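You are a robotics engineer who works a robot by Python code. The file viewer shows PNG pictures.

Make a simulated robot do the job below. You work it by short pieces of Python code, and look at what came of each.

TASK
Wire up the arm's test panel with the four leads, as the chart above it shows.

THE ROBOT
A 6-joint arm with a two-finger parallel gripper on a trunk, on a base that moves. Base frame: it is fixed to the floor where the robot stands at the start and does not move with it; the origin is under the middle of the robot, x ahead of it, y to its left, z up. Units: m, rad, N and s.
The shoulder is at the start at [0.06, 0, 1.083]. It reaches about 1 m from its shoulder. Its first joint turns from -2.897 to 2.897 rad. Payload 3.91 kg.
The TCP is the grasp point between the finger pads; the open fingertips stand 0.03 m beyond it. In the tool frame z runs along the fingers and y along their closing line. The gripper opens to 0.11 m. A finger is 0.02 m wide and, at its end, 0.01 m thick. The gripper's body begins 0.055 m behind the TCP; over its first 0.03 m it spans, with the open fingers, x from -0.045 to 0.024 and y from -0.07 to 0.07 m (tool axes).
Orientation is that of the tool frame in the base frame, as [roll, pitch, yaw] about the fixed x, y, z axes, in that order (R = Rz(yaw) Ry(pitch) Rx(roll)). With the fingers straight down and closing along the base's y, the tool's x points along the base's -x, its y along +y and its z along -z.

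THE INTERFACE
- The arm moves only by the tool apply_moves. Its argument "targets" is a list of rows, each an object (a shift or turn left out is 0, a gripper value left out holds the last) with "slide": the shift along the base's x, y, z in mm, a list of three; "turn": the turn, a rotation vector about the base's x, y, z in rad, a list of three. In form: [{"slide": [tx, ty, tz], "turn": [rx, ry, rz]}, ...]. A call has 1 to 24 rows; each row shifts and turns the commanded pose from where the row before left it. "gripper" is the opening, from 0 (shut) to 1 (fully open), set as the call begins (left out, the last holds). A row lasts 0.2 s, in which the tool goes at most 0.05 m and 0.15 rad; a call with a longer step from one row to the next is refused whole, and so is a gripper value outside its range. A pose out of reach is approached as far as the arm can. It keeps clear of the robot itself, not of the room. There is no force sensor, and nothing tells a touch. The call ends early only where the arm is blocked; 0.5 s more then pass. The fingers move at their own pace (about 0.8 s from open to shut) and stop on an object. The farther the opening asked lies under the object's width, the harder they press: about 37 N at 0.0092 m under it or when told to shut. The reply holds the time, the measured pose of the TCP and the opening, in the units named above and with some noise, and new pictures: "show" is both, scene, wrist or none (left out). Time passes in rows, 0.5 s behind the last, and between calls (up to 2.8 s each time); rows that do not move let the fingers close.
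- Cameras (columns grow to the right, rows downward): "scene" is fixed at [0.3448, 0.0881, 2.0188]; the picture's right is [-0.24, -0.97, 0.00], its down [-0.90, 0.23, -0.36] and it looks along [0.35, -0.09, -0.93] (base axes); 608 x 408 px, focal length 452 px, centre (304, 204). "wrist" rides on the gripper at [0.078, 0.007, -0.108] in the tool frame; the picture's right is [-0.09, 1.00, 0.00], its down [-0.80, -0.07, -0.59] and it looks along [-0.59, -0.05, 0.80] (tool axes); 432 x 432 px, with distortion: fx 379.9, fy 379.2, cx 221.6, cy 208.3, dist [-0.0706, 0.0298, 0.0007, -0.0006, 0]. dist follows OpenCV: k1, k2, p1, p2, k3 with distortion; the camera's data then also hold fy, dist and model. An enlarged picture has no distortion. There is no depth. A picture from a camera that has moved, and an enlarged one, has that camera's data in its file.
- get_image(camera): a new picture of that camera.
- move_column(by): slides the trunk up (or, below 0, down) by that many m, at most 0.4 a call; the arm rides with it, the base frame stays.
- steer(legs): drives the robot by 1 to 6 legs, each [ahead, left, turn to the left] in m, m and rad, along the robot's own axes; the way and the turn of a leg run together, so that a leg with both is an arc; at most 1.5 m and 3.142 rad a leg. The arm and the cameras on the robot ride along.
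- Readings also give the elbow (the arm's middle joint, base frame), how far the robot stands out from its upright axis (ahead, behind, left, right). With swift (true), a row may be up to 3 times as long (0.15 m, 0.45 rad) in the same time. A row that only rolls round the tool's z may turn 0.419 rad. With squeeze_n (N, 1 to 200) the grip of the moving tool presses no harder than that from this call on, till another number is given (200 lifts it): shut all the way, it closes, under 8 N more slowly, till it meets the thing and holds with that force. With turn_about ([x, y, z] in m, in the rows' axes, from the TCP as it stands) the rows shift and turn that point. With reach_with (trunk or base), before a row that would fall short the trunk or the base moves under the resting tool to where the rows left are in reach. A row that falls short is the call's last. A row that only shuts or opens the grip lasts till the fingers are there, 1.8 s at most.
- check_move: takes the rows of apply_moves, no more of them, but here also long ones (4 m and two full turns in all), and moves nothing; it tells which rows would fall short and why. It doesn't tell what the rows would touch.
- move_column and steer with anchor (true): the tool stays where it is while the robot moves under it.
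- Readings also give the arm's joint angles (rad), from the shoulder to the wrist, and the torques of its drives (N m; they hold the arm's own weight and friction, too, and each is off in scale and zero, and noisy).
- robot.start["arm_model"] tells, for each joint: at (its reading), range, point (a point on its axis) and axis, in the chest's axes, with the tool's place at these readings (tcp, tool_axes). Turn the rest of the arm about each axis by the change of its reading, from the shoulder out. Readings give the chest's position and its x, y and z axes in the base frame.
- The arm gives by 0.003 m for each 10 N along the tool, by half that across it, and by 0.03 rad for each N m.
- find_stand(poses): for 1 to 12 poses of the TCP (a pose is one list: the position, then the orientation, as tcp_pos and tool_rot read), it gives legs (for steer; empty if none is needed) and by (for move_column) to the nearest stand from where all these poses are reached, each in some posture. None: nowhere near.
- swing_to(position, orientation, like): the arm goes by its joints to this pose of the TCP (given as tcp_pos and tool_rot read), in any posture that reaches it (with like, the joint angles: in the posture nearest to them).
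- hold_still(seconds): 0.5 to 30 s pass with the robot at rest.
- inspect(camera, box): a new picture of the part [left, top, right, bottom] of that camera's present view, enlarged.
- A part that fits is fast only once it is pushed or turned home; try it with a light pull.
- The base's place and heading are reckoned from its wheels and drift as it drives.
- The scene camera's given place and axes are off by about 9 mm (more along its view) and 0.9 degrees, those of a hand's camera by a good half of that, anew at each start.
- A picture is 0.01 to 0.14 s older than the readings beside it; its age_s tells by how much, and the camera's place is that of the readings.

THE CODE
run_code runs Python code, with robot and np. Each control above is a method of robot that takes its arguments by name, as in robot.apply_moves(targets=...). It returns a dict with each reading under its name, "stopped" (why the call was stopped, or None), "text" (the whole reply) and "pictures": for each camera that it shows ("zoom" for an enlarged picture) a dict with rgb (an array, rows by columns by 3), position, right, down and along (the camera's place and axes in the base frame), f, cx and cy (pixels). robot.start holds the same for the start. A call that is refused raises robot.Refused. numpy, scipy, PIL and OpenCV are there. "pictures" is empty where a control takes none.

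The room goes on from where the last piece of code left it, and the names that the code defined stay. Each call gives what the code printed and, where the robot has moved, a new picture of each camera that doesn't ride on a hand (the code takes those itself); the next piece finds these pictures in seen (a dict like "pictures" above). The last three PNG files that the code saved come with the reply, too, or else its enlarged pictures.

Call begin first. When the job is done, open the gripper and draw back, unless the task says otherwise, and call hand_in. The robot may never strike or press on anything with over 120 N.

Request:
begin()

```text
The code runs in /workdir/runs/start0.
clock: 0.0
tcp_pos: [0.1151, 0.3254, 1.2702]
tool_rot: [3.141, -0.002, 3.14]
finger_gap: 0.1101
joint angles: [-1.602, 0.024, 0.0, 1.517, 0.0, 1.6, 1.602]
joint torques: [0.03, -7.22, -0.01, -9.84, -0.73, 0.09, 0.04]
elbow: [0.0599, -0.0378, 1.5158]
trunk travel left (down, up): [-0.498, 0.042]
robot x, y, heading: [0.0001, -0.0042, 0.001]
stands out: [0.28, 0.28, 0.395, 0.28]
chest position: [-0.0011, 0.0003, 1.0841]
chest axes: [[1.0, 0.0, 0.0004], [0.0, 1.0, -0.0006], [-0.0004, 0.0006, 1.0]]
at 0 s; pictures: scene
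```

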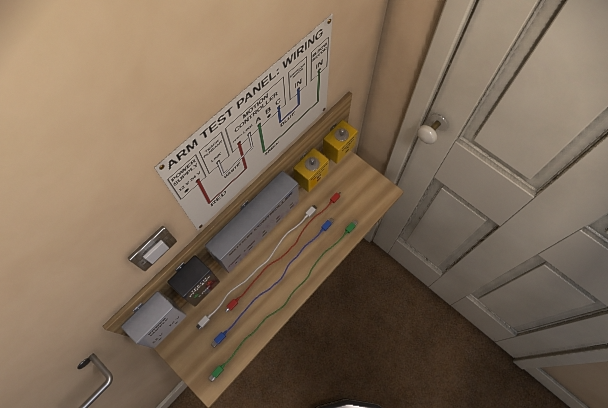

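```python
print(robot.start.keys())
print(robot.start['arm_model'])
print(robot.start['text'])
from PIL import Image
r=robot.inspect(camera='scene',box=[140,0,360,240]); Image.fromarray(r['pictures']['zoom']['rgb']).save('a.png')
print(r['text'])
r=robot.inspect(camera='scene',box=[100,230,300,408]); Image.fromarray(r['pictures']['zoom']['rgb']).save('b.png')
r=robot.inspect(camera='scene',box=[220,100,420,280]); Image.fromarray(r['pictures']['zoom']['rgb']).save('c.png')
print({k:v for k,v in r['pictures']['zoom'].items() if k!='rgb'}, r['pictures']['zoom']['rgb'].shape)
```

```text
dict_keys(['stopped', 'text', 'clock', 'tcp_pos', 'tool_rot', 'finger_gap', 'joint angles', 'joint torques', 'elbow', 'trunk travel left (down, up)', 'robot x, y, heading', 'stands out', 'chest position', 'chest axes', 'pictures', 'arm_model'])
{'at': [-1.60239, 0.02461, 0.0, 1.51721, 0.0, 1.59977, 1.60239], 'range': [[-2.86234, 2.86234], [-1.46608, 2.05949], [0.0, 0.0], [0.03491, 2.6529], [-2.86234, 2.86234], [-2.00713, 2.00713], [-3.00197, 3.00197]], 'point': [[0.0604, -0.0006, -0.1799], [0.0605, -0.0007, 0.0001], [0.0604, 0.0024, 0.1291], [0.0619, -0.0404, 0.4312], [0.0582, 0.0762, 0.3846], [0.1156, 0.3228, 0.3919], [0.1156, 0.3229, 0.3219]], 'axis': [[-0.0004, 0.0006, -1.0], [-0.9995, -0.0315, 0.0004], [0.0, 0.0, 0.0], [-0.9995, -0.0315, 0.0004], [-0.0315, 0.9991, 0.0297], [-0.9995, -0.0315, 0.0004], [-0.0004, 0.0007, -1.0]], 'slides': [False, False, False, False, False, False, False], 'tcp': [0.1155, 0.323, 0.1869], 'tool_axes': [[-1.0, 0.0001, 0.0004], [0.0001, 1.0, 0.0007], [-0.0004, 0.0007, -1.0]]}
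clock: 0.0
tcp_pos: [0.1151, 0.3254, 1.2702]
tool_rot: [3.141, -0.002, 3.14]
finger_gap: 0.1101
joint angles: [-1.602, 0.024, 0.0, 1.517, 0.0, 1.6, 1.602]
joint torques: [0.03, -7.22, -0.01, -9.84, -0.73, 0.09, 0.04]
elbow: [0.0599, -0.0378, 1.5158]
trunk travel left (down, up): [-0.498, 0.042]
robot x, y, heading: [0.0001, -0.0042, 0.001]
stands out: [0.28, 0.28, 0.395, 0.28]
chest position: [-0.0011, 0.0003, 1.0841]
chest axes: [[1.0, 0.0, 0.0004], [0.0, 1.0, -0.0006], [-0.0004, 0.0006, 1.0]]
1.70 times; it has an f, cx and cy of its own
{'position': array([0.3448, 0.0881, 2.0188]), 'right': array([-0.2418, -0.9703,  0.    ]), 'down': array([-0.9037,  0.2252, -0.3641]), 'along': array([ 0.3533, -0.088 , -0.9314]), 'f': 1025.1, 'cx': 267.7, 'cy': 235.7, 'age_s': 0.062} (408, 608, 3)
at 0 s; pictures: a.png, b.png, c.png
```

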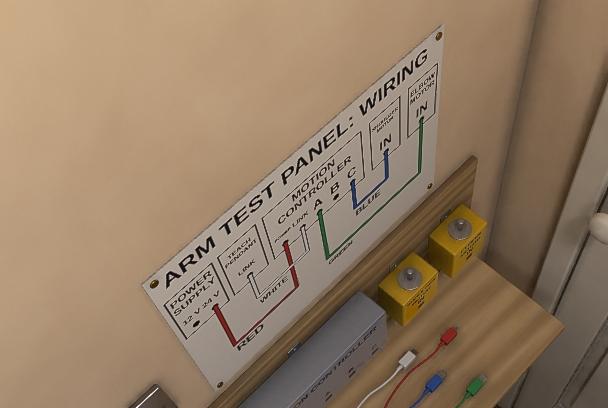

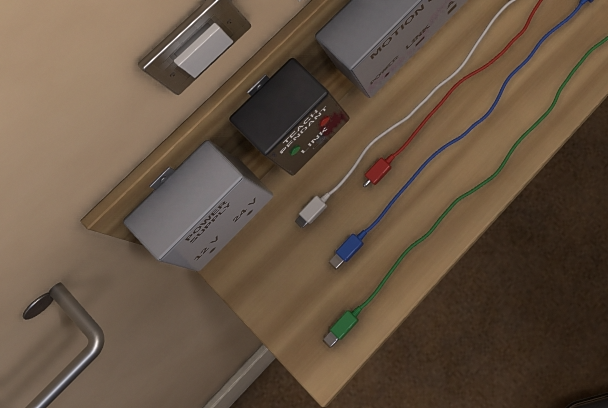

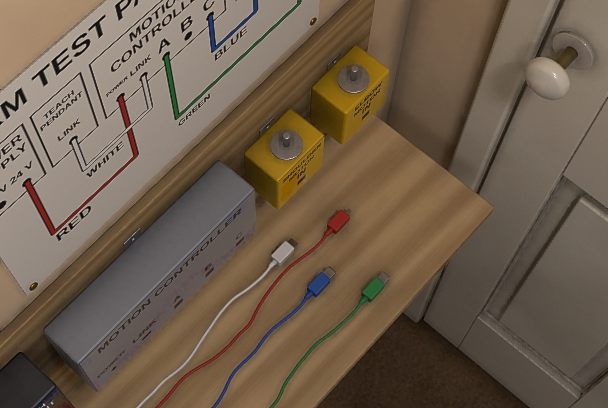

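```python
def zoom(cam,box,name):
    r=robot.inspect(camera=cam,box=box); p=r['pictures']['zoom']; Image.fromarray(p['rgb']).save(name); return p
zoom('scene',[160,110,280,230],'a.png')
zoom('scene',[230,40,340,160],'b.png')
zoom('scene',[280,175,380,245],'c.png')
```

```text
at 0 s; pictures: a.png, b.png, c.png
```

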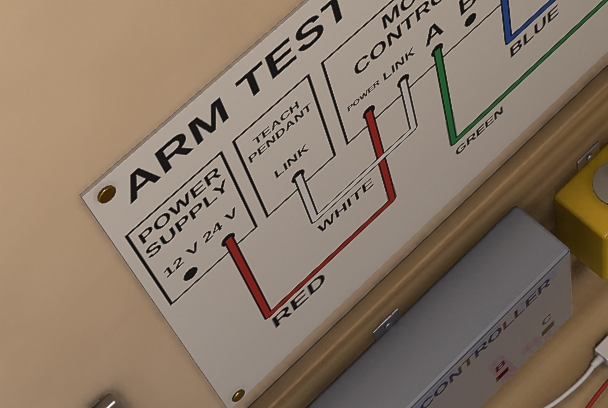

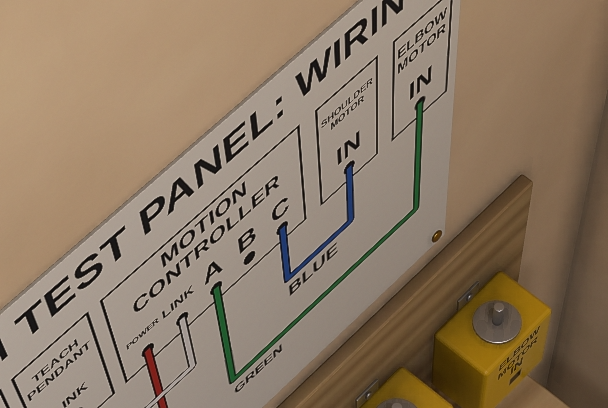

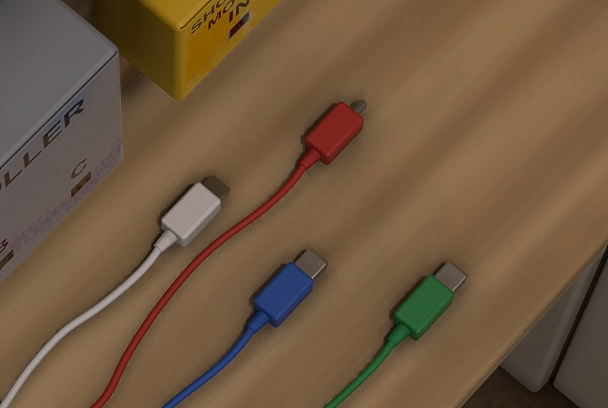

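```python
zoom('scene',[170,285,270,390],'a.png')
zoom('scene',[205,190,305,275],'b.png')
r=robot.get_image(camera='wrist'); p=r['pictures']['wrist']; Image.fromarray(p['rgb']).save('c.png'); print({k:v for k,v in p.items() if k!='rgb'})
```

```text
{'position': array([0.037 , 0.3306, 1.379 ]), 'right': array([0.0887, 0.996 , 0.    ]), 'down': array([ 0.8004, -0.0713,  0.5953]), 'along': array([ 0.593 , -0.0528, -0.8035]), 'f': 379.9, 'cx': 221.6, 'cy': 208.3, 'fy': 379.2, 'dist': array([-0.0706,  0.0298,  0.0007, -0.0006,  0.    ]), 'model': 'radial', 'age_s': 0.028}
at 0 s; pictures: a.png, b.png, c.png
```

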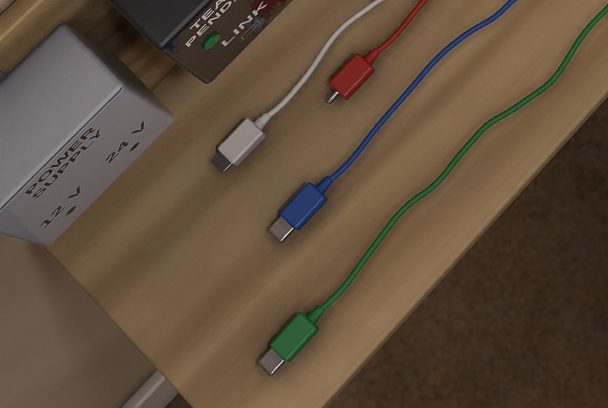

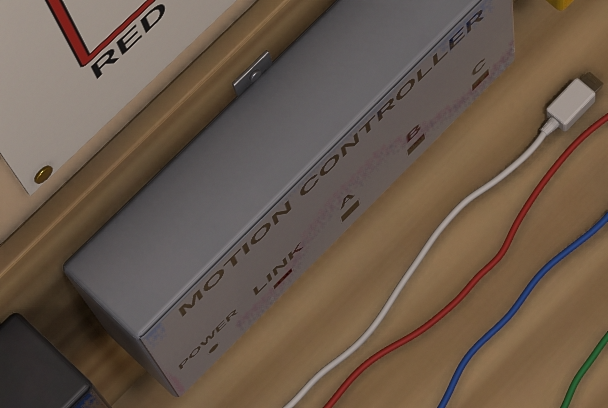

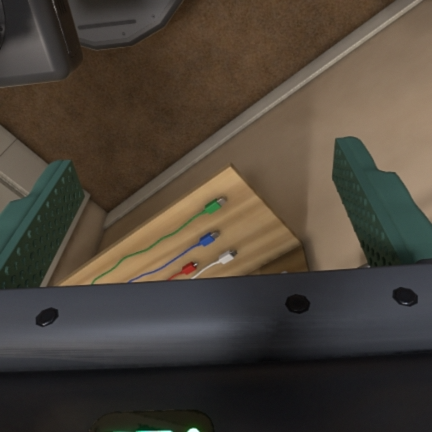

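```python
import cv2
from scipy.spatial.transform import Rotation as Rot
np.set_printoptions(precision=4,suppress=True)
def ray(p,u,v):
    if 'dist' in p and p.get('dist') is not None:
        K=np.array([[p['f'],0,p['cx']],[0,p.get('fy',p['f']),p['cy']],[0,0,1]])
        x,y=cv2.undistortPoints(np.array([[[u,v]]],float),K,np.array(p['dist']))[0,0]
    else:
        x=(u-p['cx'])/p['f']; y=(v-p['cy'])/p.get('fy',p['f'])
    d=x*np.array(p['right'])+y*np.array(p['down'])+np.array(p['along'])
    return np.array(p['position']),d/np.linalg.norm(d)
def tri(rays):
    A=np.zeros((3,3));b=np.zeros(3)
    for o,d in rays:
        M=np.eye(3)-np.outer(d,d);A+=M;b+=M@o
    x=np.linalg.solve(A,b)
    return x,[float(np.linalg.norm(np.cross(x-o,d))) for o,d in rays]
def onz(p,u,v,z):
    o,d=ray(p,u,v); return o+d*(z-o[2])/d[2]
S=robot.start['pictures']['scene']; W=p
for n,a,b in [('green',(216,374),(215,206)),('blue',(219,340),(208,239)),('white',(203,321),(226,257)),('red',(233,304),(189,268)),('corner',(209,407),(231,165))]:
    print(n,tri([ray(S,*a),ray(W,*b)]))
```

```text
green (array([0.4098, 0.2872, 0.8667]), [0.0009572237591740965, 0.0009572237591740837])
blue (array([0.4854, 0.2671, 0.8623]), [0.001136397623578988, 0.0011363976235791466])
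white (array([0.5406, 0.2972, 0.8554]), [0.0031409641354972744, 0.0031409641354972076])
red (array([0.5654, 0.2196, 0.8521]), [0.00012722868724570529, 0.00012722868724566666])
corner (array([0.3429, 0.3191, 0.8502]), [0.0006249947954282887, 0.0006249947954283678])
at 0 s; pictures: none, as the robot has not moved
```

```python
for n,a in [('cornerL',(209,407)),('cornerR',(403,192)),('g1',(216,374)),('g2',(350,229)),('b1',(219,340)),('b2',(326,226)),('w1',(203,321)),('w2',(311,212)),('r1',(233,304)),('r2',(335,198)),('psu bl',(154,348)),('psu br',(186,317)),('pend bl',(196,306)),('pend br',(219,282)),('mc bl',(228,271)),('mc br',(299,204)),('sh bl',(309,192)),('sh br',(328,174)),('el bl',(338,164)),('el br',(356,145))]:
    print(n,onz(S,*a,0.852))
c1=onz(S,209,407,.852);c2=onz(S,403,192,.852);e=c2-c1;print(np.linalg.norm(e),np.arctan2(e[1],e[0]))
```

```text
cornerL [0.3431 0.3193 0.852 ]
cornerR [ 0.7554 -0.2998  0.852 ]
g1 [0.411  0.2907 0.852 ]
g2 [ 0.6866 -0.1256  0.852 ]
b1 [0.4871 0.2698 0.852 ]
b2 [ 0.7106 -0.0646  0.852 ]
w1 [0.5422 0.3008 0.852 ]
w2 [ 0.7598 -0.0351  0.852 ]
r1 [0.5655 0.2197 0.852 ]
r2 [ 0.7839 -0.1102  0.852 ]
psu bl [0.5072 0.4285 0.852 ]
psu br [0.5623 0.3409 0.852 ]
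pend bl [0.5833 0.3121 0.852 ]
pend br [0.6298 0.2445 0.852 ]
mc bl [0.6527 0.2165 0.852 ]
mc br [ 0.7907 -0.0087  0.852 ]
sh bl [ 0.819  -0.0444  0.852 ]
sh br [ 0.8598 -0.1105  0.852 ]
el bl [ 0.8834 -0.1466  0.852 ]
el br [ 0.9301 -0.2141  0.852 ]
0.7437783361348668 -0.9832860433216691
at 0 s; pictures: none, as the robot has not moved
```

```python
th=0.575
nv=np.array([np.cos(th),np.sin(th),0]); lv=np.array([-np.sin(th),np.cos(th),0])
for a in [(372,242),(440,295),(514,360),(540,385),(570,407),(345,400),(170,405)]:
    q=onz(S,*a,0); print(a,q,q@nv,q@lv)
print(robot.start['text'])
import inspect as _i
print([m for m in dir(robot) if not m.startswith('_')])
```

```text
(372, 242) [ 0.8505 -0.3631  0.    ] 0.5163286215458751 -0.7672324014876777
(440, 295) [ 0.5432 -0.5841  0.    ] 0.13819505204570232 -0.7855239720429451
(514, 360) [ 0.2097 -0.7922  0.    ] -0.2548743091945803 -0.7788441734247902
(540, 385) [ 0.0925 -0.857   0.    ] -0.3884301680276668 -0.7694820408303805
(570, 407) [-0.0141 -0.9402  0.    ] -0.5231082634659606 -0.7813507831965043
(345, 400) [ 0.233  -0.0571  0.    ] 0.16445407418722188 -0.17466956133718836
(170, 405) [0.3878 0.6414 0.    ] 0.6742195752228021 0.3273806581094571
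clock: 0.0
tcp_pos: [0.1151, 0.3254, 1.2702]
tool_rot: [3.141, -0.002, 3.14]
finger_gap: 0.1101
joint angles: [-1.602, 0.024, 0.0, 1.517, 0.0, 1.6, 1.602]
joint torques: [0.03, -7.22, -0.01, -9.84, -0.73, 0.09, 0.04]
elbow: [0.0599, -0.0378, 1.5158]
trunk travel left (down, up): [-0.498, 0.042]
robot x, y, heading: [0.0001, -0.0042, 0.001]
stands out: [0.28, 0.28, 0.395, 0.28]
chest position: [-0.0011, 0.0003, 1.0841]
chest axes: [[1.0, 0.0, 0.0004], [0.0, 1.0, -0.0006], [-0.0004, 0.0006, 1.0]]
['Refused', 'start']
at 0 s; pictures: none, as the robot has not moved
```

```python
r=robot.steer(legs=[[0,0,0.575],[0.02,-0.27,0]]); print(r['text'])
```

```text
clock: 3.6
tcp_pos: [0.0809, 0.1207, 1.2702]
tool_rot: [-3.139, 0.003, -2.555]
finger_gap: 0.1101
joint angles: [-1.602, 0.024, 0.0, 1.517, 0.0, 1.6, 1.602]
joint torques: [-0.33, -8.06, -0.33, -9.81, -0.73, 0.16, 0.05]
elbow: [0.2346, -0.2129, 1.5148]
trunk travel left (down, up): [-0.498, 0.042]
robot x, y, heading: [0.1609, -0.2147, 0.588]
stands out: [0.28, 0.28, 0.396, 0.28]
chest position: [0.1639, -0.2123, 1.0848]
chest axes: [[0.8324, 0.5542, 0.0005], [-0.5542, 0.8324, -0.0013], [-0.0011, 0.0008, 1.0]]
at 4 s; pictures: scene
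```

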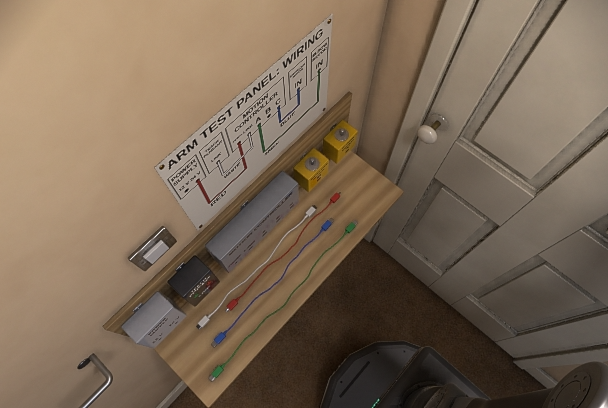

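```python
import pickle, time
Z=np.array([0,0,1.])
def PW(n,l,z): return n*nv+l*lv+z*Z
def WP(x): x=np.asarray(x); return np.array([x@nv,x@lv,x[2]])
def Rtool(psi,tilt=0,roll=0):
    # psi: direction (rel. to wall normal) of tool -x ; tilt: fingers lean toward that direction
    return Rot.from_euler('z',th+psi).as_matrix()@Rot.from_euler('x',roll).as_matrix()@Rot.from_euler('y',-tilt).as_matrix()@np.diag([-1.,1,-1])
last=r
def pose(r=None):
    r=r or last
    return np.array(r['tcp_pos']),Rot.from_euler('xyz',r['tool_rot']).as_matrix()
def rows_to(p0,R0,p1,R1,v=0.04,w=0.12):
    d=p1-p0; rv=Rot.from_matrix(R1@R0.T).as_rotvec()
    n=int(max(1,np.ceil(np.linalg.norm(d)/v),np.ceil(np.linalg.norm(rv)/w)))
    return [{'slide':list(map(float,d/n*1000)),'turn':list(map(float,rv/n))} for _ in range(n)]
cmd=list(pose())
def send(rows,**kw):
    global last
    for i in range(0,len(rows),24):
        last=robot.apply_moves(targets=rows[i:i+24],**kw)
        if last['stopped']:
            print('STOPPED',last['stopped']); cmd[0],cmd[1]=pose(); return False
    return True
def goto(p,R=None,v=0.04,w=0.12,**kw):
    R=cmd[1] if R is None else R
    rows=rows_to(cmd[0],cmd[1],np.array(p),R,v,w)
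    ok=send(rows,**kw)
    if ok: cmd[0],cmd[1]=np.array(p),R
    return ok
def status():
    p,R=pose(); print('tcp(n,l,z)',WP(p),'err mm',WP(p-cmd[0])*1000,'rot err',Rot.from_matrix(R@cmd[1].T).as_rotvec(),'gap',last['finger_gap'],'q',last['joint angles'])
def flip(p):
    q=dict(p); h,w=p['rgb'].shape[:2]
    q['rgb']=np.ascontiguousarray(p['rgb'][::-1,::-1]); q['right']=-np.array(p['right']); q['down']=-np.array(p['down'])
    q['cx']=w-1-p['cx']; q['cy']=h-1-p['cy']
    if p.get('dist') is not None: q['dist']=np.array(p['dist'])*np.array([1,1,-1,-1,1])
    return q
def wrist(name=None,scale=2):
    r=robot.get_image(camera='wrist'); p=flip(r['pictures']['wrist']); p['r']={k:v for k,v in r.items() if k not in('pictures',)}
    if name: Image.fromarray(p['rgb']).resize((432*scale,432*scale),Image.LANCZOS).save(name)
    return p
print(robot.check_move(targets=rows_to(cmd[0],cmd[1],PW(0.40,-0.27,1.15),Rtool(0,0.2)))['text'])
goto(PW(0.30,0.0,1.22),Rtool(0,0.0)); status()
goto(PW(0.42,-0.27,1.12),Rtool(0,0.2)); status()
p=wrist('a.png'); print(p['r']); print({k:v for k,v in p.items() if k not in('rgb','r')})
```

```text
every row is in reach
tcp(n,l,z) [ 0.2989 -0.0004  1.2194] err mm [-1.0688 -0.4399 -0.6   ] rot err [-0.0049  0.0064  0.0026] gap 0.1101 q [-1.065, 0.086, 0.0, 1.597, 0.007, 1.463, 1.072]
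tcp(n,l,z) [ 0.4191 -0.2721  1.1208] err mm [-0.8731 -2.0899  0.8   ] rot err [0.0013 0.008  0.0007] gap 0.1101 q [-0.197, 0.077, 0.0, 1.929, -0.04, 0.946, 0.23]
{'stopped': None, 'text': 'taken', 'taken': ''}
{'position': array([ 0.4141, -0.0477,  1.2118]), 'right': array([ 0.4698, -0.8825, -0.0241]), 'down': array([-0.6035, -0.3011, -0.7383]), 'along': array([ 0.6443,  0.3614, -0.674 ]), 'f': 379.9, 'cx': 209.4, 'cy': 222.7, 'fy': 379.2, 'dist': array([-0.0706,  0.0298, -0.0007,  0.0006,  0.    ]), 'model': 'radial', 'age_s': 0.036}
at 7 s; pictures: scene, a.png
```

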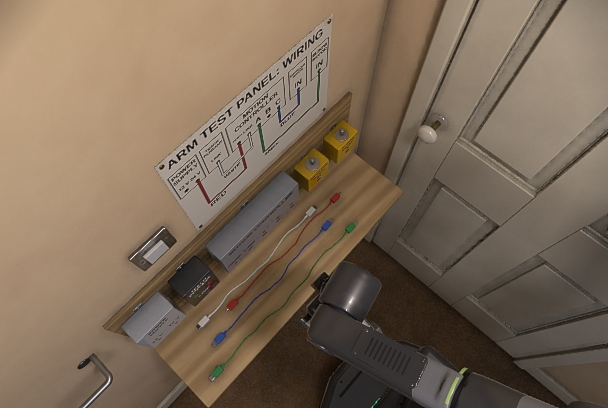

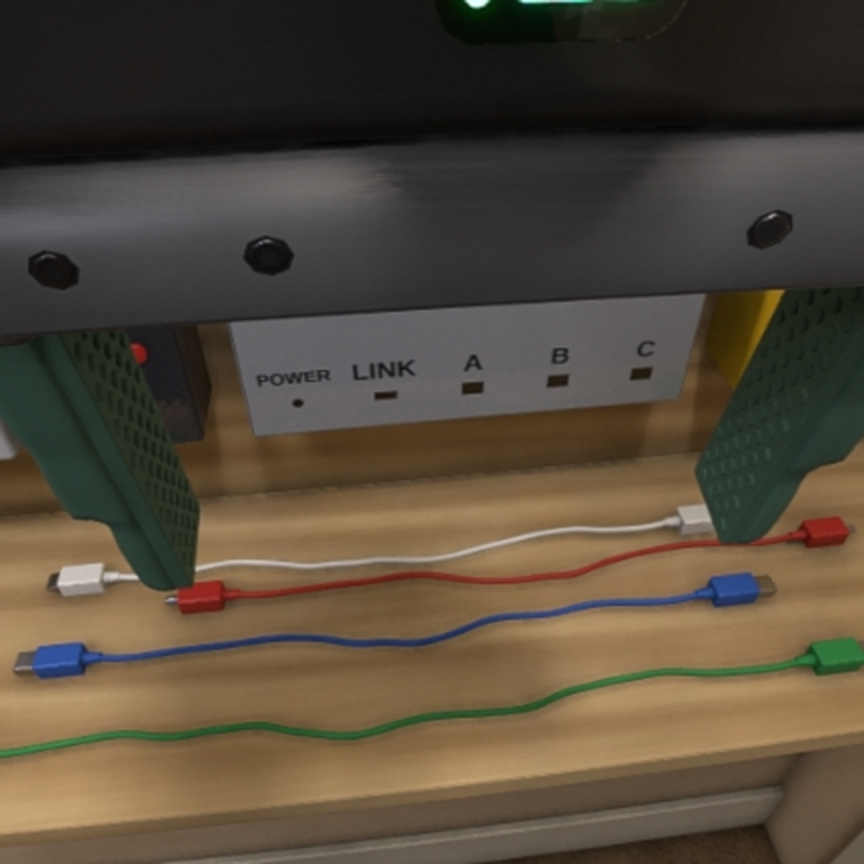

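```python
ps=[wrist() for _ in range(6)]
print(np.array([q['position'] for q in ps]).std(0)*1000, np.array([q['along'] for q in ps]).std(0))
for _ in range(4):
    r=robot.hold_still(seconds=0.5); print(r['tcp_pos'],r['tool_rot'],r['joint angles'],r['finger_gap'])
V={}
V['s0']=ps[-1]
goto(PW(0.45,-0.27,1.08),Rtool(0,0.55)); status(); V['s1']=wrist('a.png')
goto(PW(0.45,-0.02,1.08),Rtool(0,0.55)); status(); V['s2']=wrist('b.png')
goto(PW(0.45,-0.52,1.08),Rtool(0,0.55)); status(); V['s3']=wrist('c.png')
```

```text
[0. 0. 0.] [0. 0. 0.]
[0.5001, -0.0003, 1.1205] [3.138, 0.196, -2.567] [-0.199, 0.077, 0.0, 1.93, -0.045, 0.944, 0.234] 0.1101
[0.5001, -0.0003, 1.1205] [3.138, 0.194, -2.567] [-0.199, 0.077, 0.0, 1.93, -0.045, 0.944, 0.234] 0.1101
[0.5001, -0.0003, 1.1205] [3.138, 0.194, -2.567] [-0.199, 0.077, 0.0, 1.93, -0.045, 0.944, 0.234] 0.1101
[0.5001, -0.0003, 1.1205] [3.138, 0.196, -2.567] [-0.199, 0.077, 0.0, 1.93, -0.045, 0.944, 0.234] 0.1101
tcp(n,l,z) [ 0.4509 -0.2707  1.0802] err mm [ 0.9229 -0.6502  0.2   ] rot err [ 0.0009  0.0042 -0.0005] gap 0.1101 q [-0.211, 0.127, 0.0, 2.182, -0.374, 0.318, 0.55]
tcp(n,l,z) [ 0.4516 -0.0212  1.0793] err mm [ 1.5902 -1.1995 -0.7   ] rot err [ 0.002   0.0025 -0.0005] gap 0.1101 q [-0.869, 0.344, 0.0, 1.988, -0.799, 0.592, 1.511]
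tcp(n,l,z) [ 0.4521 -0.5227  1.0776] err mm [ 2.1206 -2.7394 -2.4   ] rot err [ 0.0024  0.0051 -0.0015] gap 0.1101 q [0.625, 0.328, 0.0, 1.773, 0.524, 0.646, -0.969]
at 16 s; pictures: scene, a.png, b.png, c.png
```

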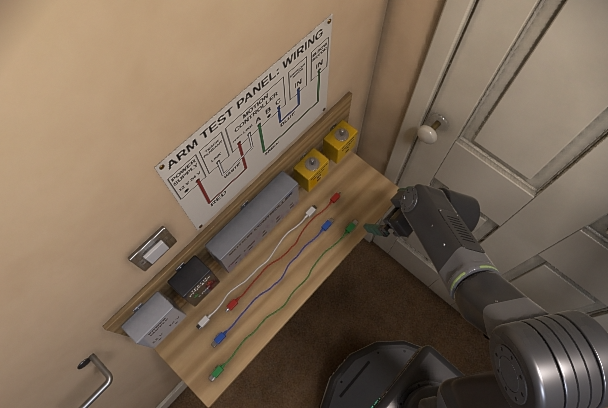

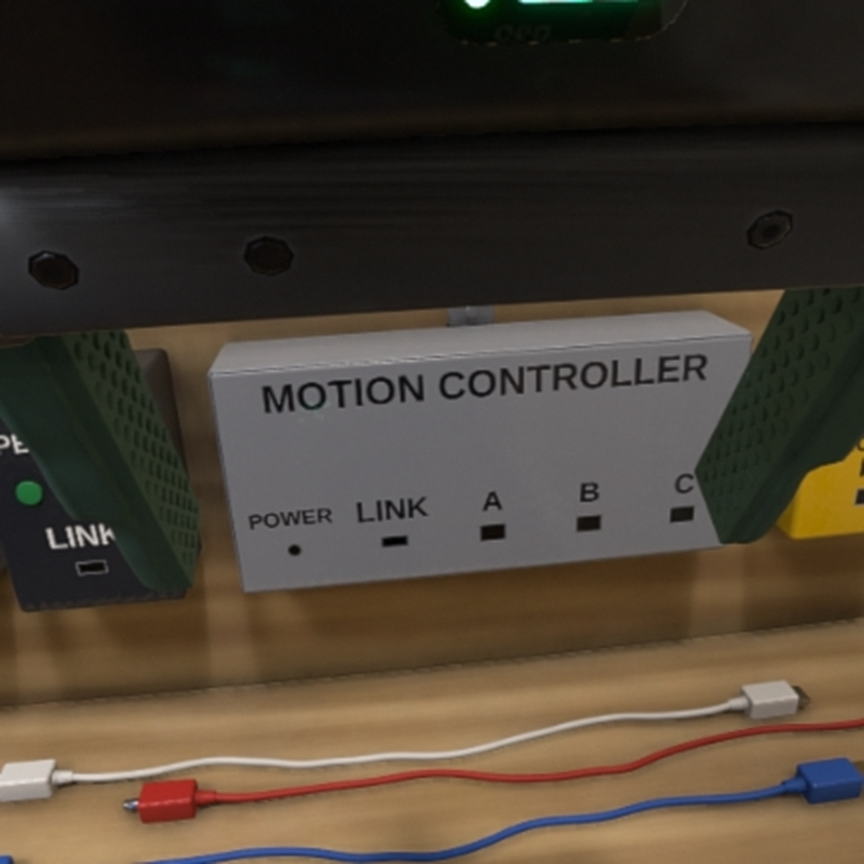

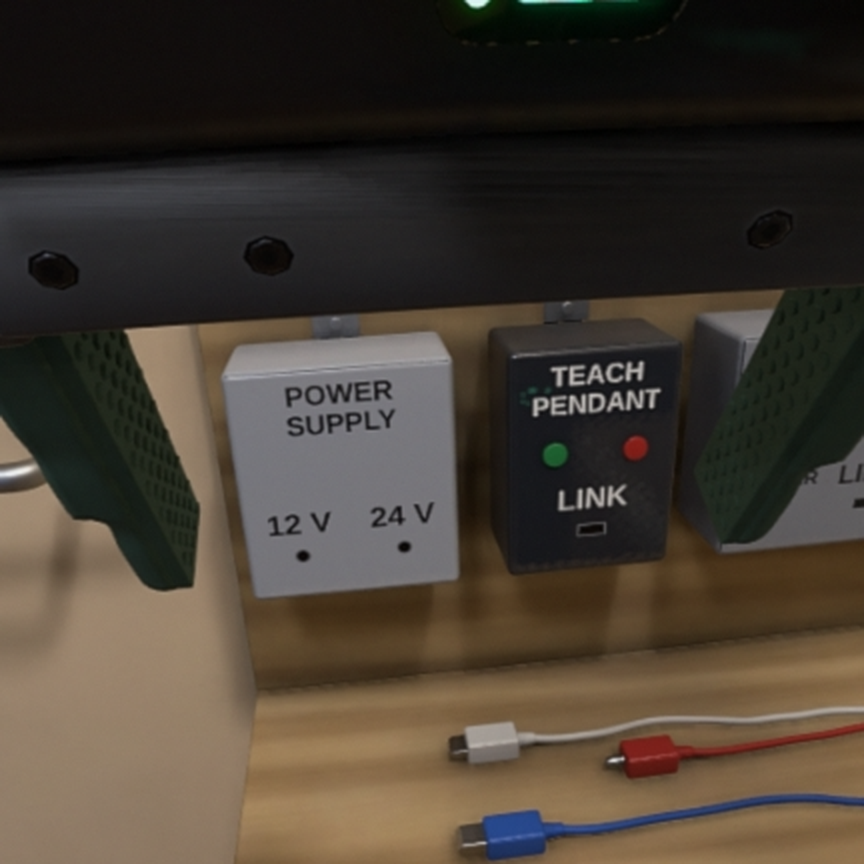

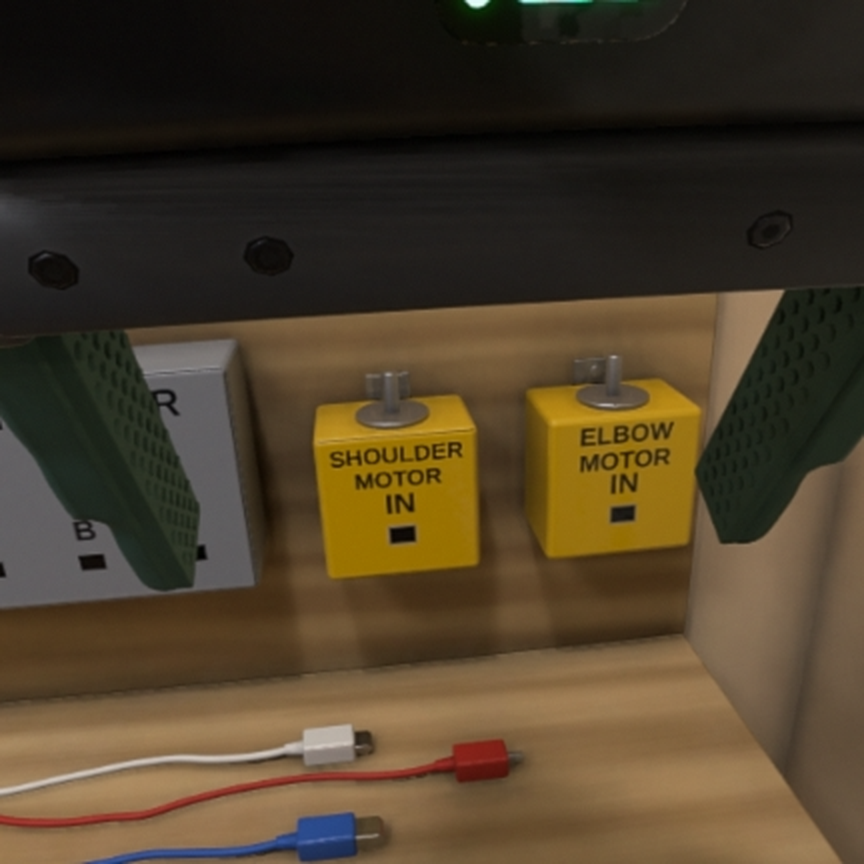

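```python
def r2(p,u,v): return ray(p,u/2-0.25,v/2-0.25)
def T2(*obs):
    x,e=tri([r2(V[k],u,v) for k,u,v in obs]); return WP(x),np.round(np.array(e)*1000,2)
print('POWER',T2(('s0',298,403),('s1',294,550)))
print('LINK',T2(('s0',385,395),('s1',395,541),('s2',866,503)))
print('B',T2(('s0',558,381),('s1',589,523),('s3',92,562)))
print('pend',T2(('s1',92,568),('s2',592,529)))
print('redL',T2(('s0',202,597),('s1',168,801),('s2',650,755)))
print('whiteR',T2(('s1',770,699),('s3',328,745)))
print('blueR',T2(('s0',734,590),('s1',828,780),('s3',327,837)))
def proj(p,x):
    d=np.asarray(x)-p['position']; c=np.array([d@p['right'],d@p['down'],d@p['along']])
    if p.get('dist') is not None:
        K=np.array([[p['f'],0,p['cx']],[0,p.get('fy',p['f']),p['cy']],[0,0,1]])
        return cv2.projectPoints(c.reshape(1,3),np.zeros(3),np.zeros(3),K,np.array(p['dist']))[0][0,0]
    return np.array([p['cx']+p['f']*c[0]/c[2],p['cy']+p.get('fy',p['f'])*c[1]/c[2]])
def wz(u,v,s=72,name=None):
    # u,v in flipped 432 picture
    U,Vv=431-u,431-v
    b=[int(round(U-s/2)),int(round(Vv-s/2))]; b=[min(max(b[0],0),432-s),min(max(b[1],0),432-s)]
    r=robot.inspect(camera='wrist',box=[b[0],b[1],b[0]+s,b[1]+s]); p=flip(r['pictures']['zoom'])
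    if name: Image.fromarray(p['rgb']).resize((864,864),Image.LANCZOS).save(name)
    return p
p=wz(201,267,72,'a.png'); print({k:v for k,v in p.items() if k!='rgb'},p['rgb'].shape)
p=wz(170,372,72,'b.png')
p=wz(170,410,72,'c.png')
```

```text
POWER (array([ 0.6521, -0.2202,  0.9486]), array([0.16, 0.16]))
LINK (array([ 0.6619, -0.269 ,  0.9428]), array([0.93, 1.09, 0.21]))
B (array([ 0.6626, -0.369 ,  0.9434]), array([0.94, 1.02, 0.31]))
pend (array([ 0.6585, -0.119 ,  0.9436]), array([0.1, 0.1]))
redL (array([ 0.6187, -0.1441,  0.8267]), array([0.82, 0.22, 1.  ]))
whiteR (array([ 0.6476, -0.4756,  0.8281]), array([0.45, 0.45]))
blueR (array([ 0.5897, -0.4765,  0.8254]), array([0.67, 0.69, 0.17]))
{'position': array([ 0.557 , -0.2539,  1.1291]), 'right': array([ 0.4783, -0.8769, -0.0492]), 'down': array([-0.3551, -0.1419, -0.924 ]), 'along': array([ 0.8032,  0.4594, -0.3792]), 'f': 2265.6, 'cx': 265.5, 'cy': -50.69999999999999, 'age_s': 0.05} (432, 432, 3)
at 16 s; pictures: a.png, b.png, c.png
```

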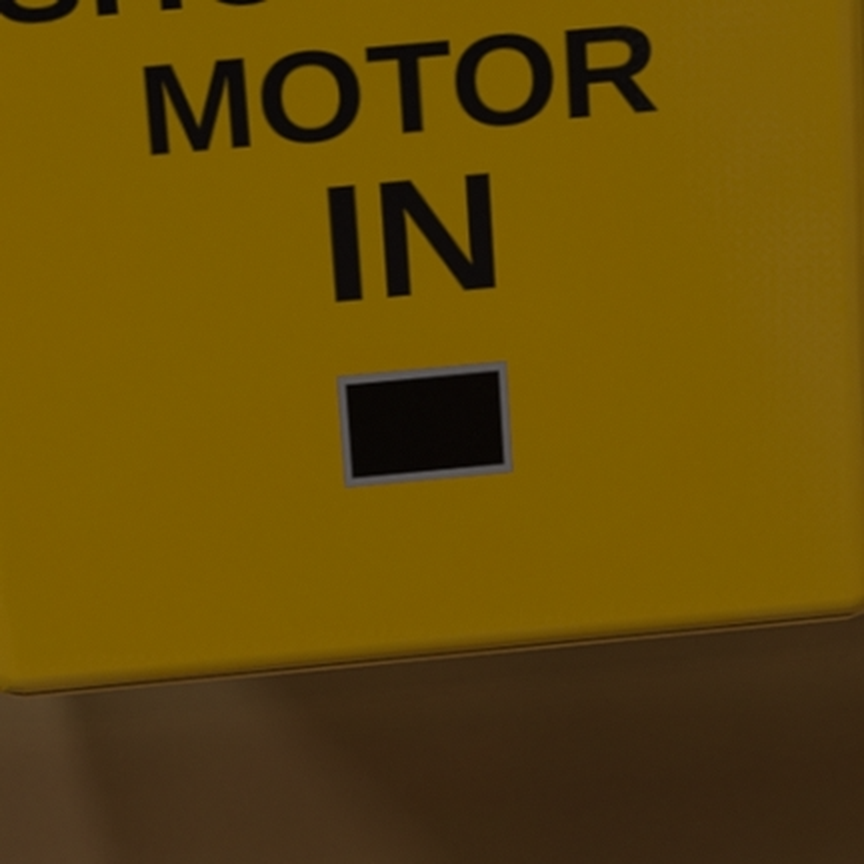

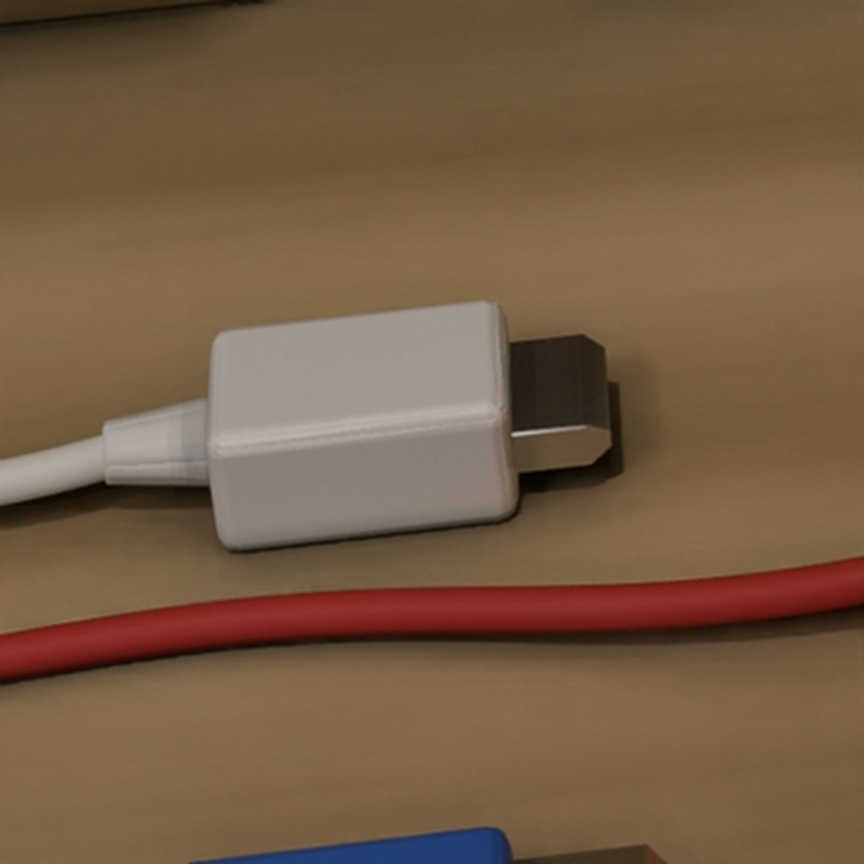

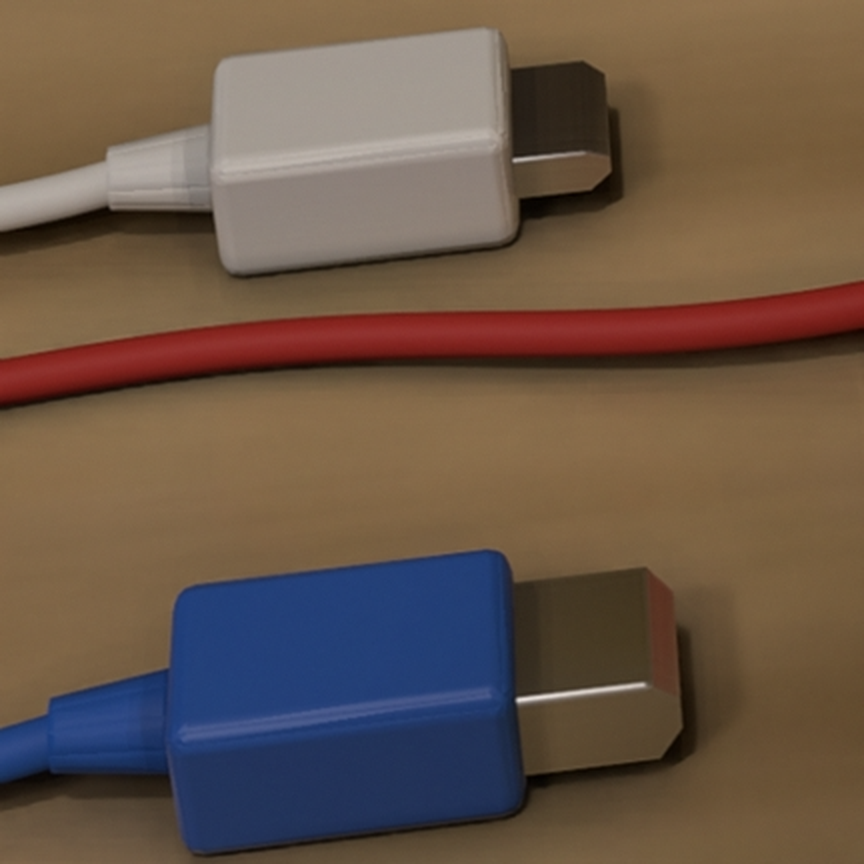

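```python
SK={'12V':PW(.66,0.03,.943),'24V':PW(.66,-0.02,.943),'PEND':PW(.66,-0.119,.9436),'POWER':PW(.66,-.219,.943),'LINK':PW(.66,-.269,.943),'A':PW(.66,-.319,.943),'B':PW(.66,-.369,.943),'C':PW(.66,-.419,.943)}
def onn(p,u,v,n):
    o,d=ray(p,u,v); return o+d*(n-o@nv)/(d@nv)
for k,vv,u,v in [('12V','s2',303,556),('24V','s2',404,547),('SH','s3',402,535),('EL','s3',622,514)]:
    SK[k]=onn(V[vv],u/2,v/2,0.66); print(k,WP(SK[k]))
def camR(p): return np.array([p['right'],p['down'],p['along']]).T
def orth(R):
    U,_,Vt=np.linalg.svd(R); return U@Vt
# nominal mount
p=wrist(); tp,tR=pose(); print(tR.T@(p['position']-tp), tR.T@camR(p))
def finddark(z,pred,rad=110):
    g=z['rgb'].astype(float).max(2)
    g=cv2.GaussianBlur(g,(0,0),1.0)
    out=None
    med=np.median(g)
    yy,xx=np.mgrid[:g.shape[0],:g.shape[1]]
    near=(xx-pred[0])**2+(yy-pred[1])**2<rad**2
    if not near.any(): return None
    lo=np.percentile(g[near],0.5)
    thr=(lo+med)/2
    m=(g<thr).astype(np.uint8)
    n,lab,st,cen=cv2.connectedComponentsWithStats(m)
    best=None
    for i in range(1,n):
        x,y,w,h,a=st[i]
        if a<150 or x==0 or y==0 or x+w>=g.shape[1] or y+h>=g.shape[0]: continue
        cs,_=cv2.findContours((lab==i).astype(np.uint8),cv2.RETR_EXTERNAL,cv2.CHAIN_APPROX_NONE)
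        c=max(cs,key=len); hull=cv2.contourArea(cv2.convexHull(c))
        if a/max(hull,1)<0.93: continue
        dist=np.linalg.norm(cen[i]-pred)
        if dist<rad and (best is None or dist<best[0]): best=(dist,cen[i],a,c)
    return best
OBS=[]
def look(names=None,sheet=None):
    w=wrist(); ims=[]
    for k in (names or SK):
        u,v=proj(w,SK[k])
        if not(25<u<407 and 175<v<410): continue
        z=wz(u,v,72); b=finddark(z,proj(z,SK[k]))
        im=z['rgb'].copy()
        if b is not None:
            OBS.append(dict(k=k,uv=b[1],cam={a:z[a] for a in z if a!='rgb'},c=b[3][:,0,:],pose=pose(),q=last['joint angles']))
            cv2.drawContours(im,[b[3]],-1,(0,255,0),1); cv2.circle(im,tuple(int(x) for x in b[1]),3,(255,0,0),-1)
        cv2.putText(im,k,(5,25),0,0.9,(255,255,255),2); ims.append(cv2.resize(im,(216,216),interpolation=cv2.INTER_AREA))
    return ims
def sheet(ims,name,cols=6):
    if not ims: return
    h,w=ims[0].shape[:2]; rows=-(-len(ims)//cols); S_=np.zeros((rows*h,cols*w,3),np.uint8)
    for i,im in enumerate(ims): S_[i//cols*h:(i//cols+1)*h,i%cols*w:(i%cols+1)*w]=im
    Image.fromarray(S_).save(name)
t0=time.time()
ims=look()
goto(PW(0.52,-0.58,1.02),Rtool(0,0.5)); ims+=look()
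goto(PW(0.52,-0.42,1.02),Rtool(-0.4,0.5)); ims+=look()
goto(PW(0.52,-0.42,1.02),Rtool(0.4,0.5)); ims+=look()
sheet(ims,'a.png'); print(time.time()-t0,len(OBS))
```

```text
12V [0.66   0.0264 0.9407]
24V [ 0.66   -0.0241  0.9412]
SH [ 0.66   -0.5237  0.9462]
EL [ 0.66   -0.6347  0.9479]
[ 0.0781  0.0068 -0.1078] [[ 0.0863  0.8013 -0.592 ]
 [-0.9963  0.0691 -0.0517]
 [-0.0005  0.5943  0.8042]]
33.92913889884949 15
at 21 s; pictures: scene, a.png
```

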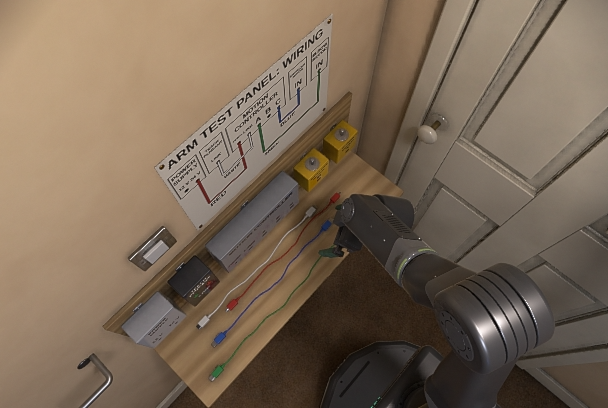

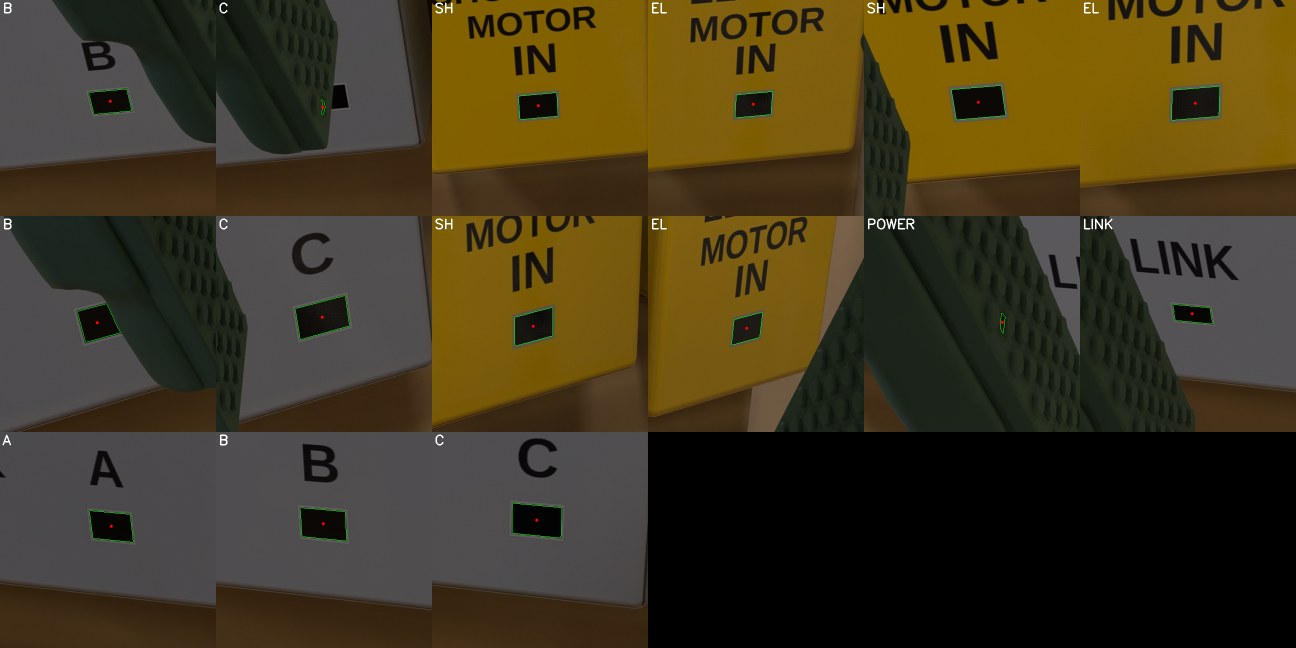

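```python
OBS=[o for i,o in enumerate(OBS) if i not in (1,6,10)]
FM=np.zeros((432,432),np.uint8)
cv2.fillPoly(FM,[np.array([(0,160),(62,160),(100,255),(97,295),(72,295),(38,260),(0,200)]),np.array([(392,140),(432,140),(432,220),(385,268),(362,270),(348,235)])],1)
FM=cv2.dilate(FM,np.ones((27,27),np.uint8))
def look(names=None,mask=True):
    w=wrist(); ims=[]
    for k in (names or SK):
        if (SK[k]-w['position'])@w['along']<0.05: continue
        u,v=proj(w,SK[k])
        if not(25<u<407 and 180<v<410): continue
        if mask and FM[int(v),int(u)]: continue
        z=wz(u,v,72); b=finddark(z,proj(z,SK[k]))
        im=z['rgb'].copy()
        if b is not None:
            OBS.append(dict(k=k,uv=b[1],cam={a:z[a] for a in z if a!='rgb'},c=b[3][:,0,:],pose=pose(),q=last['joint angles']))
            cv2.drawContours(im,[b[3]],-1,(0,255,0),1); cv2.circle(im,tuple(int(x) for x in b[1]),3,(255,0,0),-1)
        cv2.putText(im,k+' %d'%(len(OBS)-1),(5,35),0,1.2,(255,255,255),2); ims.append(cv2.resize(im,(144,144),interpolation=cv2.INTER_AREA))
    return ims
ims=[]
for n,l,z,psi,tilt,roll in [(0.58,-0.37,1.0,0,0.3,0),(0.52,-0.32,1.02,0,0.5,0.35),(0.52,-0.32,1.02,0,0.5,-0.35),(0.56,-0.27,0.96,0,0.8,0),(0.55,-0.22,1.05,0,0.15,0),(0.54,-0.17,1.0,0.45,0.45,0),(0.54,-0.12,1.0,-0.45,0.45,0),(0.56,-0.07,0.99,0,0.4,0),(0.54,0.0,1.0,0,0.4,0.3),(0.54,0.03,1.0,-0.4,0.4,0)]:
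    goto(PW(n,l,z),Rtool(psi,tilt,roll)); status(); ims+=look()
sheet(ims,'a.png',9); print(len(OBS))
```

```text
tcp(n,l,z) [ 0.5802 -0.3728  0.9996] err mm [ 0.1754 -2.7627 -0.4   ] rot err [-0.0018  0.      0.0051] gap 0.1101 q [0.099, 0.595, 0.0, 1.669, 0.045, 0.579, -0.126]
tcp(n,l,z) [ 0.52   -0.3214  1.0196] err mm [ 0.0386 -1.3984 -0.4   ] rot err [ 0.0023  0.     -0.0001] gap 0.1101 q [0.215, 0.442, 0.0, 1.819, 0.813, 0.574, -0.74]
tcp(n,l,z) [ 0.5194 -0.3217  1.0189] err mm [-0.6234 -1.6844 -1.1   ] rot err [-0.0011  0.0006 -0.0028] gap 0.1101 q [-0.021, 0.452, 0.0, 2.159, -1.525, 0.323, 1.382]
tcp(n,l,z) [ 0.5424 -0.2948  0.9896] err mm [-17.5906 -24.7848  29.6   ] rot err [-0.2286  0.0308 -0.0285] gap 0.1101 q [0.187, 0.538, 0.0, 2.082, -2.859, 0.155, 2.628]
tcp(n,l,z) [ 0.5418 -0.2893  0.999 ] err mm [ -8.1893 -69.2728 -51.    ] rot err [ 0.0848 -0.4434  0.0345] gap 0.1101 q [0.099, 0.51, 0.0, 2.119, -2.217, 0.12, 2.054]
tcp(n,l,z) [ 0.5396 -0.2827  0.9926] err mm [  -0.3824 -112.7276   -7.4   ] rot err [ 0.0018 -0.2364 -0.3858] gap 0.1101 q [0.169, 0.517, 0.0, 2.068, -2.869, 0.077, 2.604]
tcp(n,l,z) [ 0.5384 -0.2307  0.9944] err mm [  -1.5859 -110.7079   -5.6   ] rot err [-0.1884 -0.1473 -0.3874] gap 0.1101 q [-0.426, 0.644, 0.0, 1.902, -0.937, 0.822, 1.972]
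tcp(n,l,z) [ 0.5573 -0.1808  0.9849] err mm [  -2.6806 -110.7568   -5.1   ] rot err [-0.1225 -0.2239 -0.3715] gap 0.1101 q [-0.449, 0.648, 0.0, 1.936, -1.121, 0.602, 1.763]
tcp(n,l,z) [ 0.5394 -0.1105  0.9931] err mm [  -0.5689 -110.5365   -6.9   ] rot err [-0.1831 -0.1241 -0.3971] gap 0.1101 q [-0.543, 0.581, 0.0, 1.929, -0.838, 0.424, 1.702]
tcp(n,l,z) [ 0.5385 -0.0802  0.9929] err mm [  -1.5455 -110.2323   -7.1   ] rot err [-0.1976 -0.1598 -0.3765] gap 0.1101 q [-0.714, 0.742, 0.0, 1.653, -0.688, 1.028, 1.915]
47
at 35 s; pictures: scene, a.png
```

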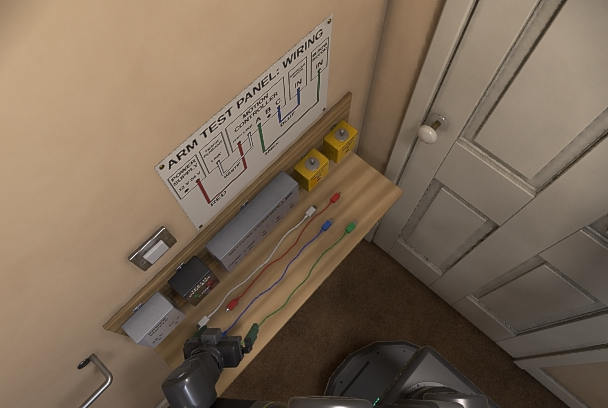

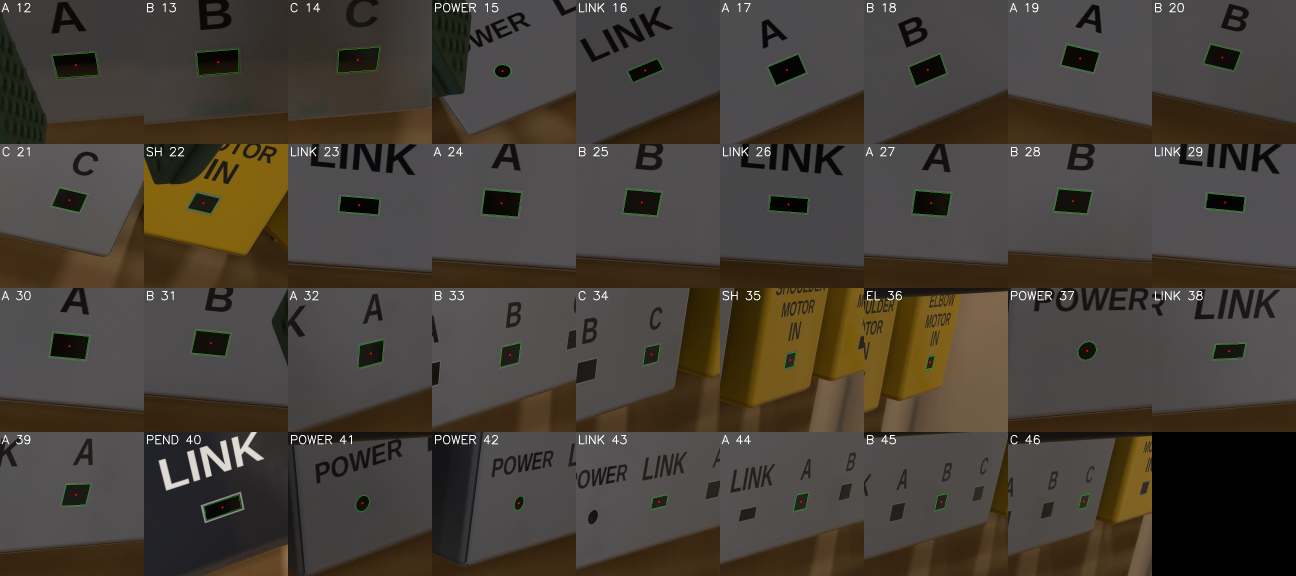

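```python
print(last['text'])
cmd[0],cmd[1]=pose()
def goto(p,R=None,v=0.04,w=0.12,chk=True,tol=0.008,**kw):
    R=cmd[1] if R is None else R
    p=np.array(p,float)
    rows=rows_to(cmd[0],cmd[1],p,R,v,w)
    if chk and (np.linalg.norm(p-cmd[0])>0.03 or Rot.from_matrix(R@cmd[1].T).magnitude()>0.05):
        t=robot.check_move(targets=rows if len(rows)<=24 else rows_to(cmd[0],cmd[1],p,R,1,3))['text']
        if 'every row is in reach' not in t: raise RuntimeError('check: '+t)
    ok=send(rows,**kw)
    if not ok: raise RuntimeError('stopped '+last['text'])
    cmd[0],cmd[1]=p,R
    pm,Rm=pose()
    if np.linalg.norm(pm-p)>tol or Rot.from_matrix(Rm@R.T).magnitude()>0.05:
        cmd[0],cmd[1]=pm,Rm
        raise RuntimeError('fell short '+last['text'])
    return ok
ims=[]
for n,l,z,psi,tilt,roll in [(0.54,-0.04,1.0,0,0.35,0),(0.58,-0.06,0.99,0,0.3,0),(0.54,-0.10,1.02,0.45,0.3,0),(0.54,0.0,1.02,0,0.35,0.3),(0.54,0.05,1.02,-0.4,0.35,0),(0.55,-0.15,1.02,0,0.3,0.0)]:
    goto(PW(n,l,z),Rtool(psi,tilt,roll)); status(); ims+=look()
sheet(ims,'a.png',9); print(len(OBS))
```

```text
clock: 35.1
tcp_pos: [0.4955, 0.2255, 0.9929]
tool_rot: [-2.914, 0.552, 3.043]
finger_gap: 0.1101
joint angles: [-0.714, 0.742, 0.0, 1.653, -0.688, 1.028, 1.915]
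joint torques: [0.35, -20.33, -0.17, -6.87, -0.62, 0.42, 0.04]
elbow: [0.2796, 0.0641, 1.4322]
joints allow a turn about the tool's z of: [1.047, -4.887]
trunk travel left (down, up): [-0.498, 0.042]
robot x, y, heading: [0.161, -0.2149, 0.586]
stands out: [0.578, 0.28, 0.358, 0.28]
chest position: [0.1658, -0.212, 1.0824]
chest axes: [[0.8324, 0.5541, -0.001], [-0.5541, 0.8324, -0.0011], [0.0002, 0.0015, 1.0]]
tcp(n,l,z) [ 0.5403 -0.0408  1.    ] err mm [ 0.2994 -0.7935  0.    ] rot err [ 0.002  -0.0058 -0.002 ] gap 0.1101 q [-0.653, 0.607, 0.0, 1.751, -0.431, 0.541, 1.009]
tcp(n,l,z) [ 0.5796 -0.0631  0.9913] err mm [-0.3847 -3.0546  1.3   ] rot err [-0.001   0.0005  0.0004] gap 0.1101 q [-0.557, 0.674, 0.0, 1.625, -0.283, 0.606, 0.782]
tcp(n,l,z) [ 0.5393 -0.1037  1.0209] err mm [-0.658  -3.6865  0.9   ] rot err [ 0.0028 -0.0012 -0.0003] gap 0.1101 q [-0.475, 0.518, 0.0, 1.733, -0.021, 0.586, 0.052]
tcp(n,l,z) [ 0.5395 -0.0016  1.0204] err mm [-0.4882 -1.5554  0.4   ] rot err [ 0.0031 -0.001   0.0019] gap 0.1101 q [-0.635, 0.564, 0.0, 1.693, 0.04, 0.426, 0.665]
tcp(n,l,z) [0.5393 0.0493 1.0205] err mm [-0.6504 -0.6872  0.5   ] rot err [ 0.0014 -0.0048 -0.0032] gap 0.1101 q [-0.822, 0.7, 0.0, 1.503, -0.443, 0.866, 1.515]
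tcp(n,l,z) [ 0.5473 -0.1513  1.0211] err mm [-2.6609 -1.2908  1.1   ] rot err [-0.0004  0.0033  0.0021] gap 0.1101 q [-0.419, 0.515, 0.0, 1.775, -0.22, 0.592, 0.597]
58
at 44 s; pictures: scene, a.png
```

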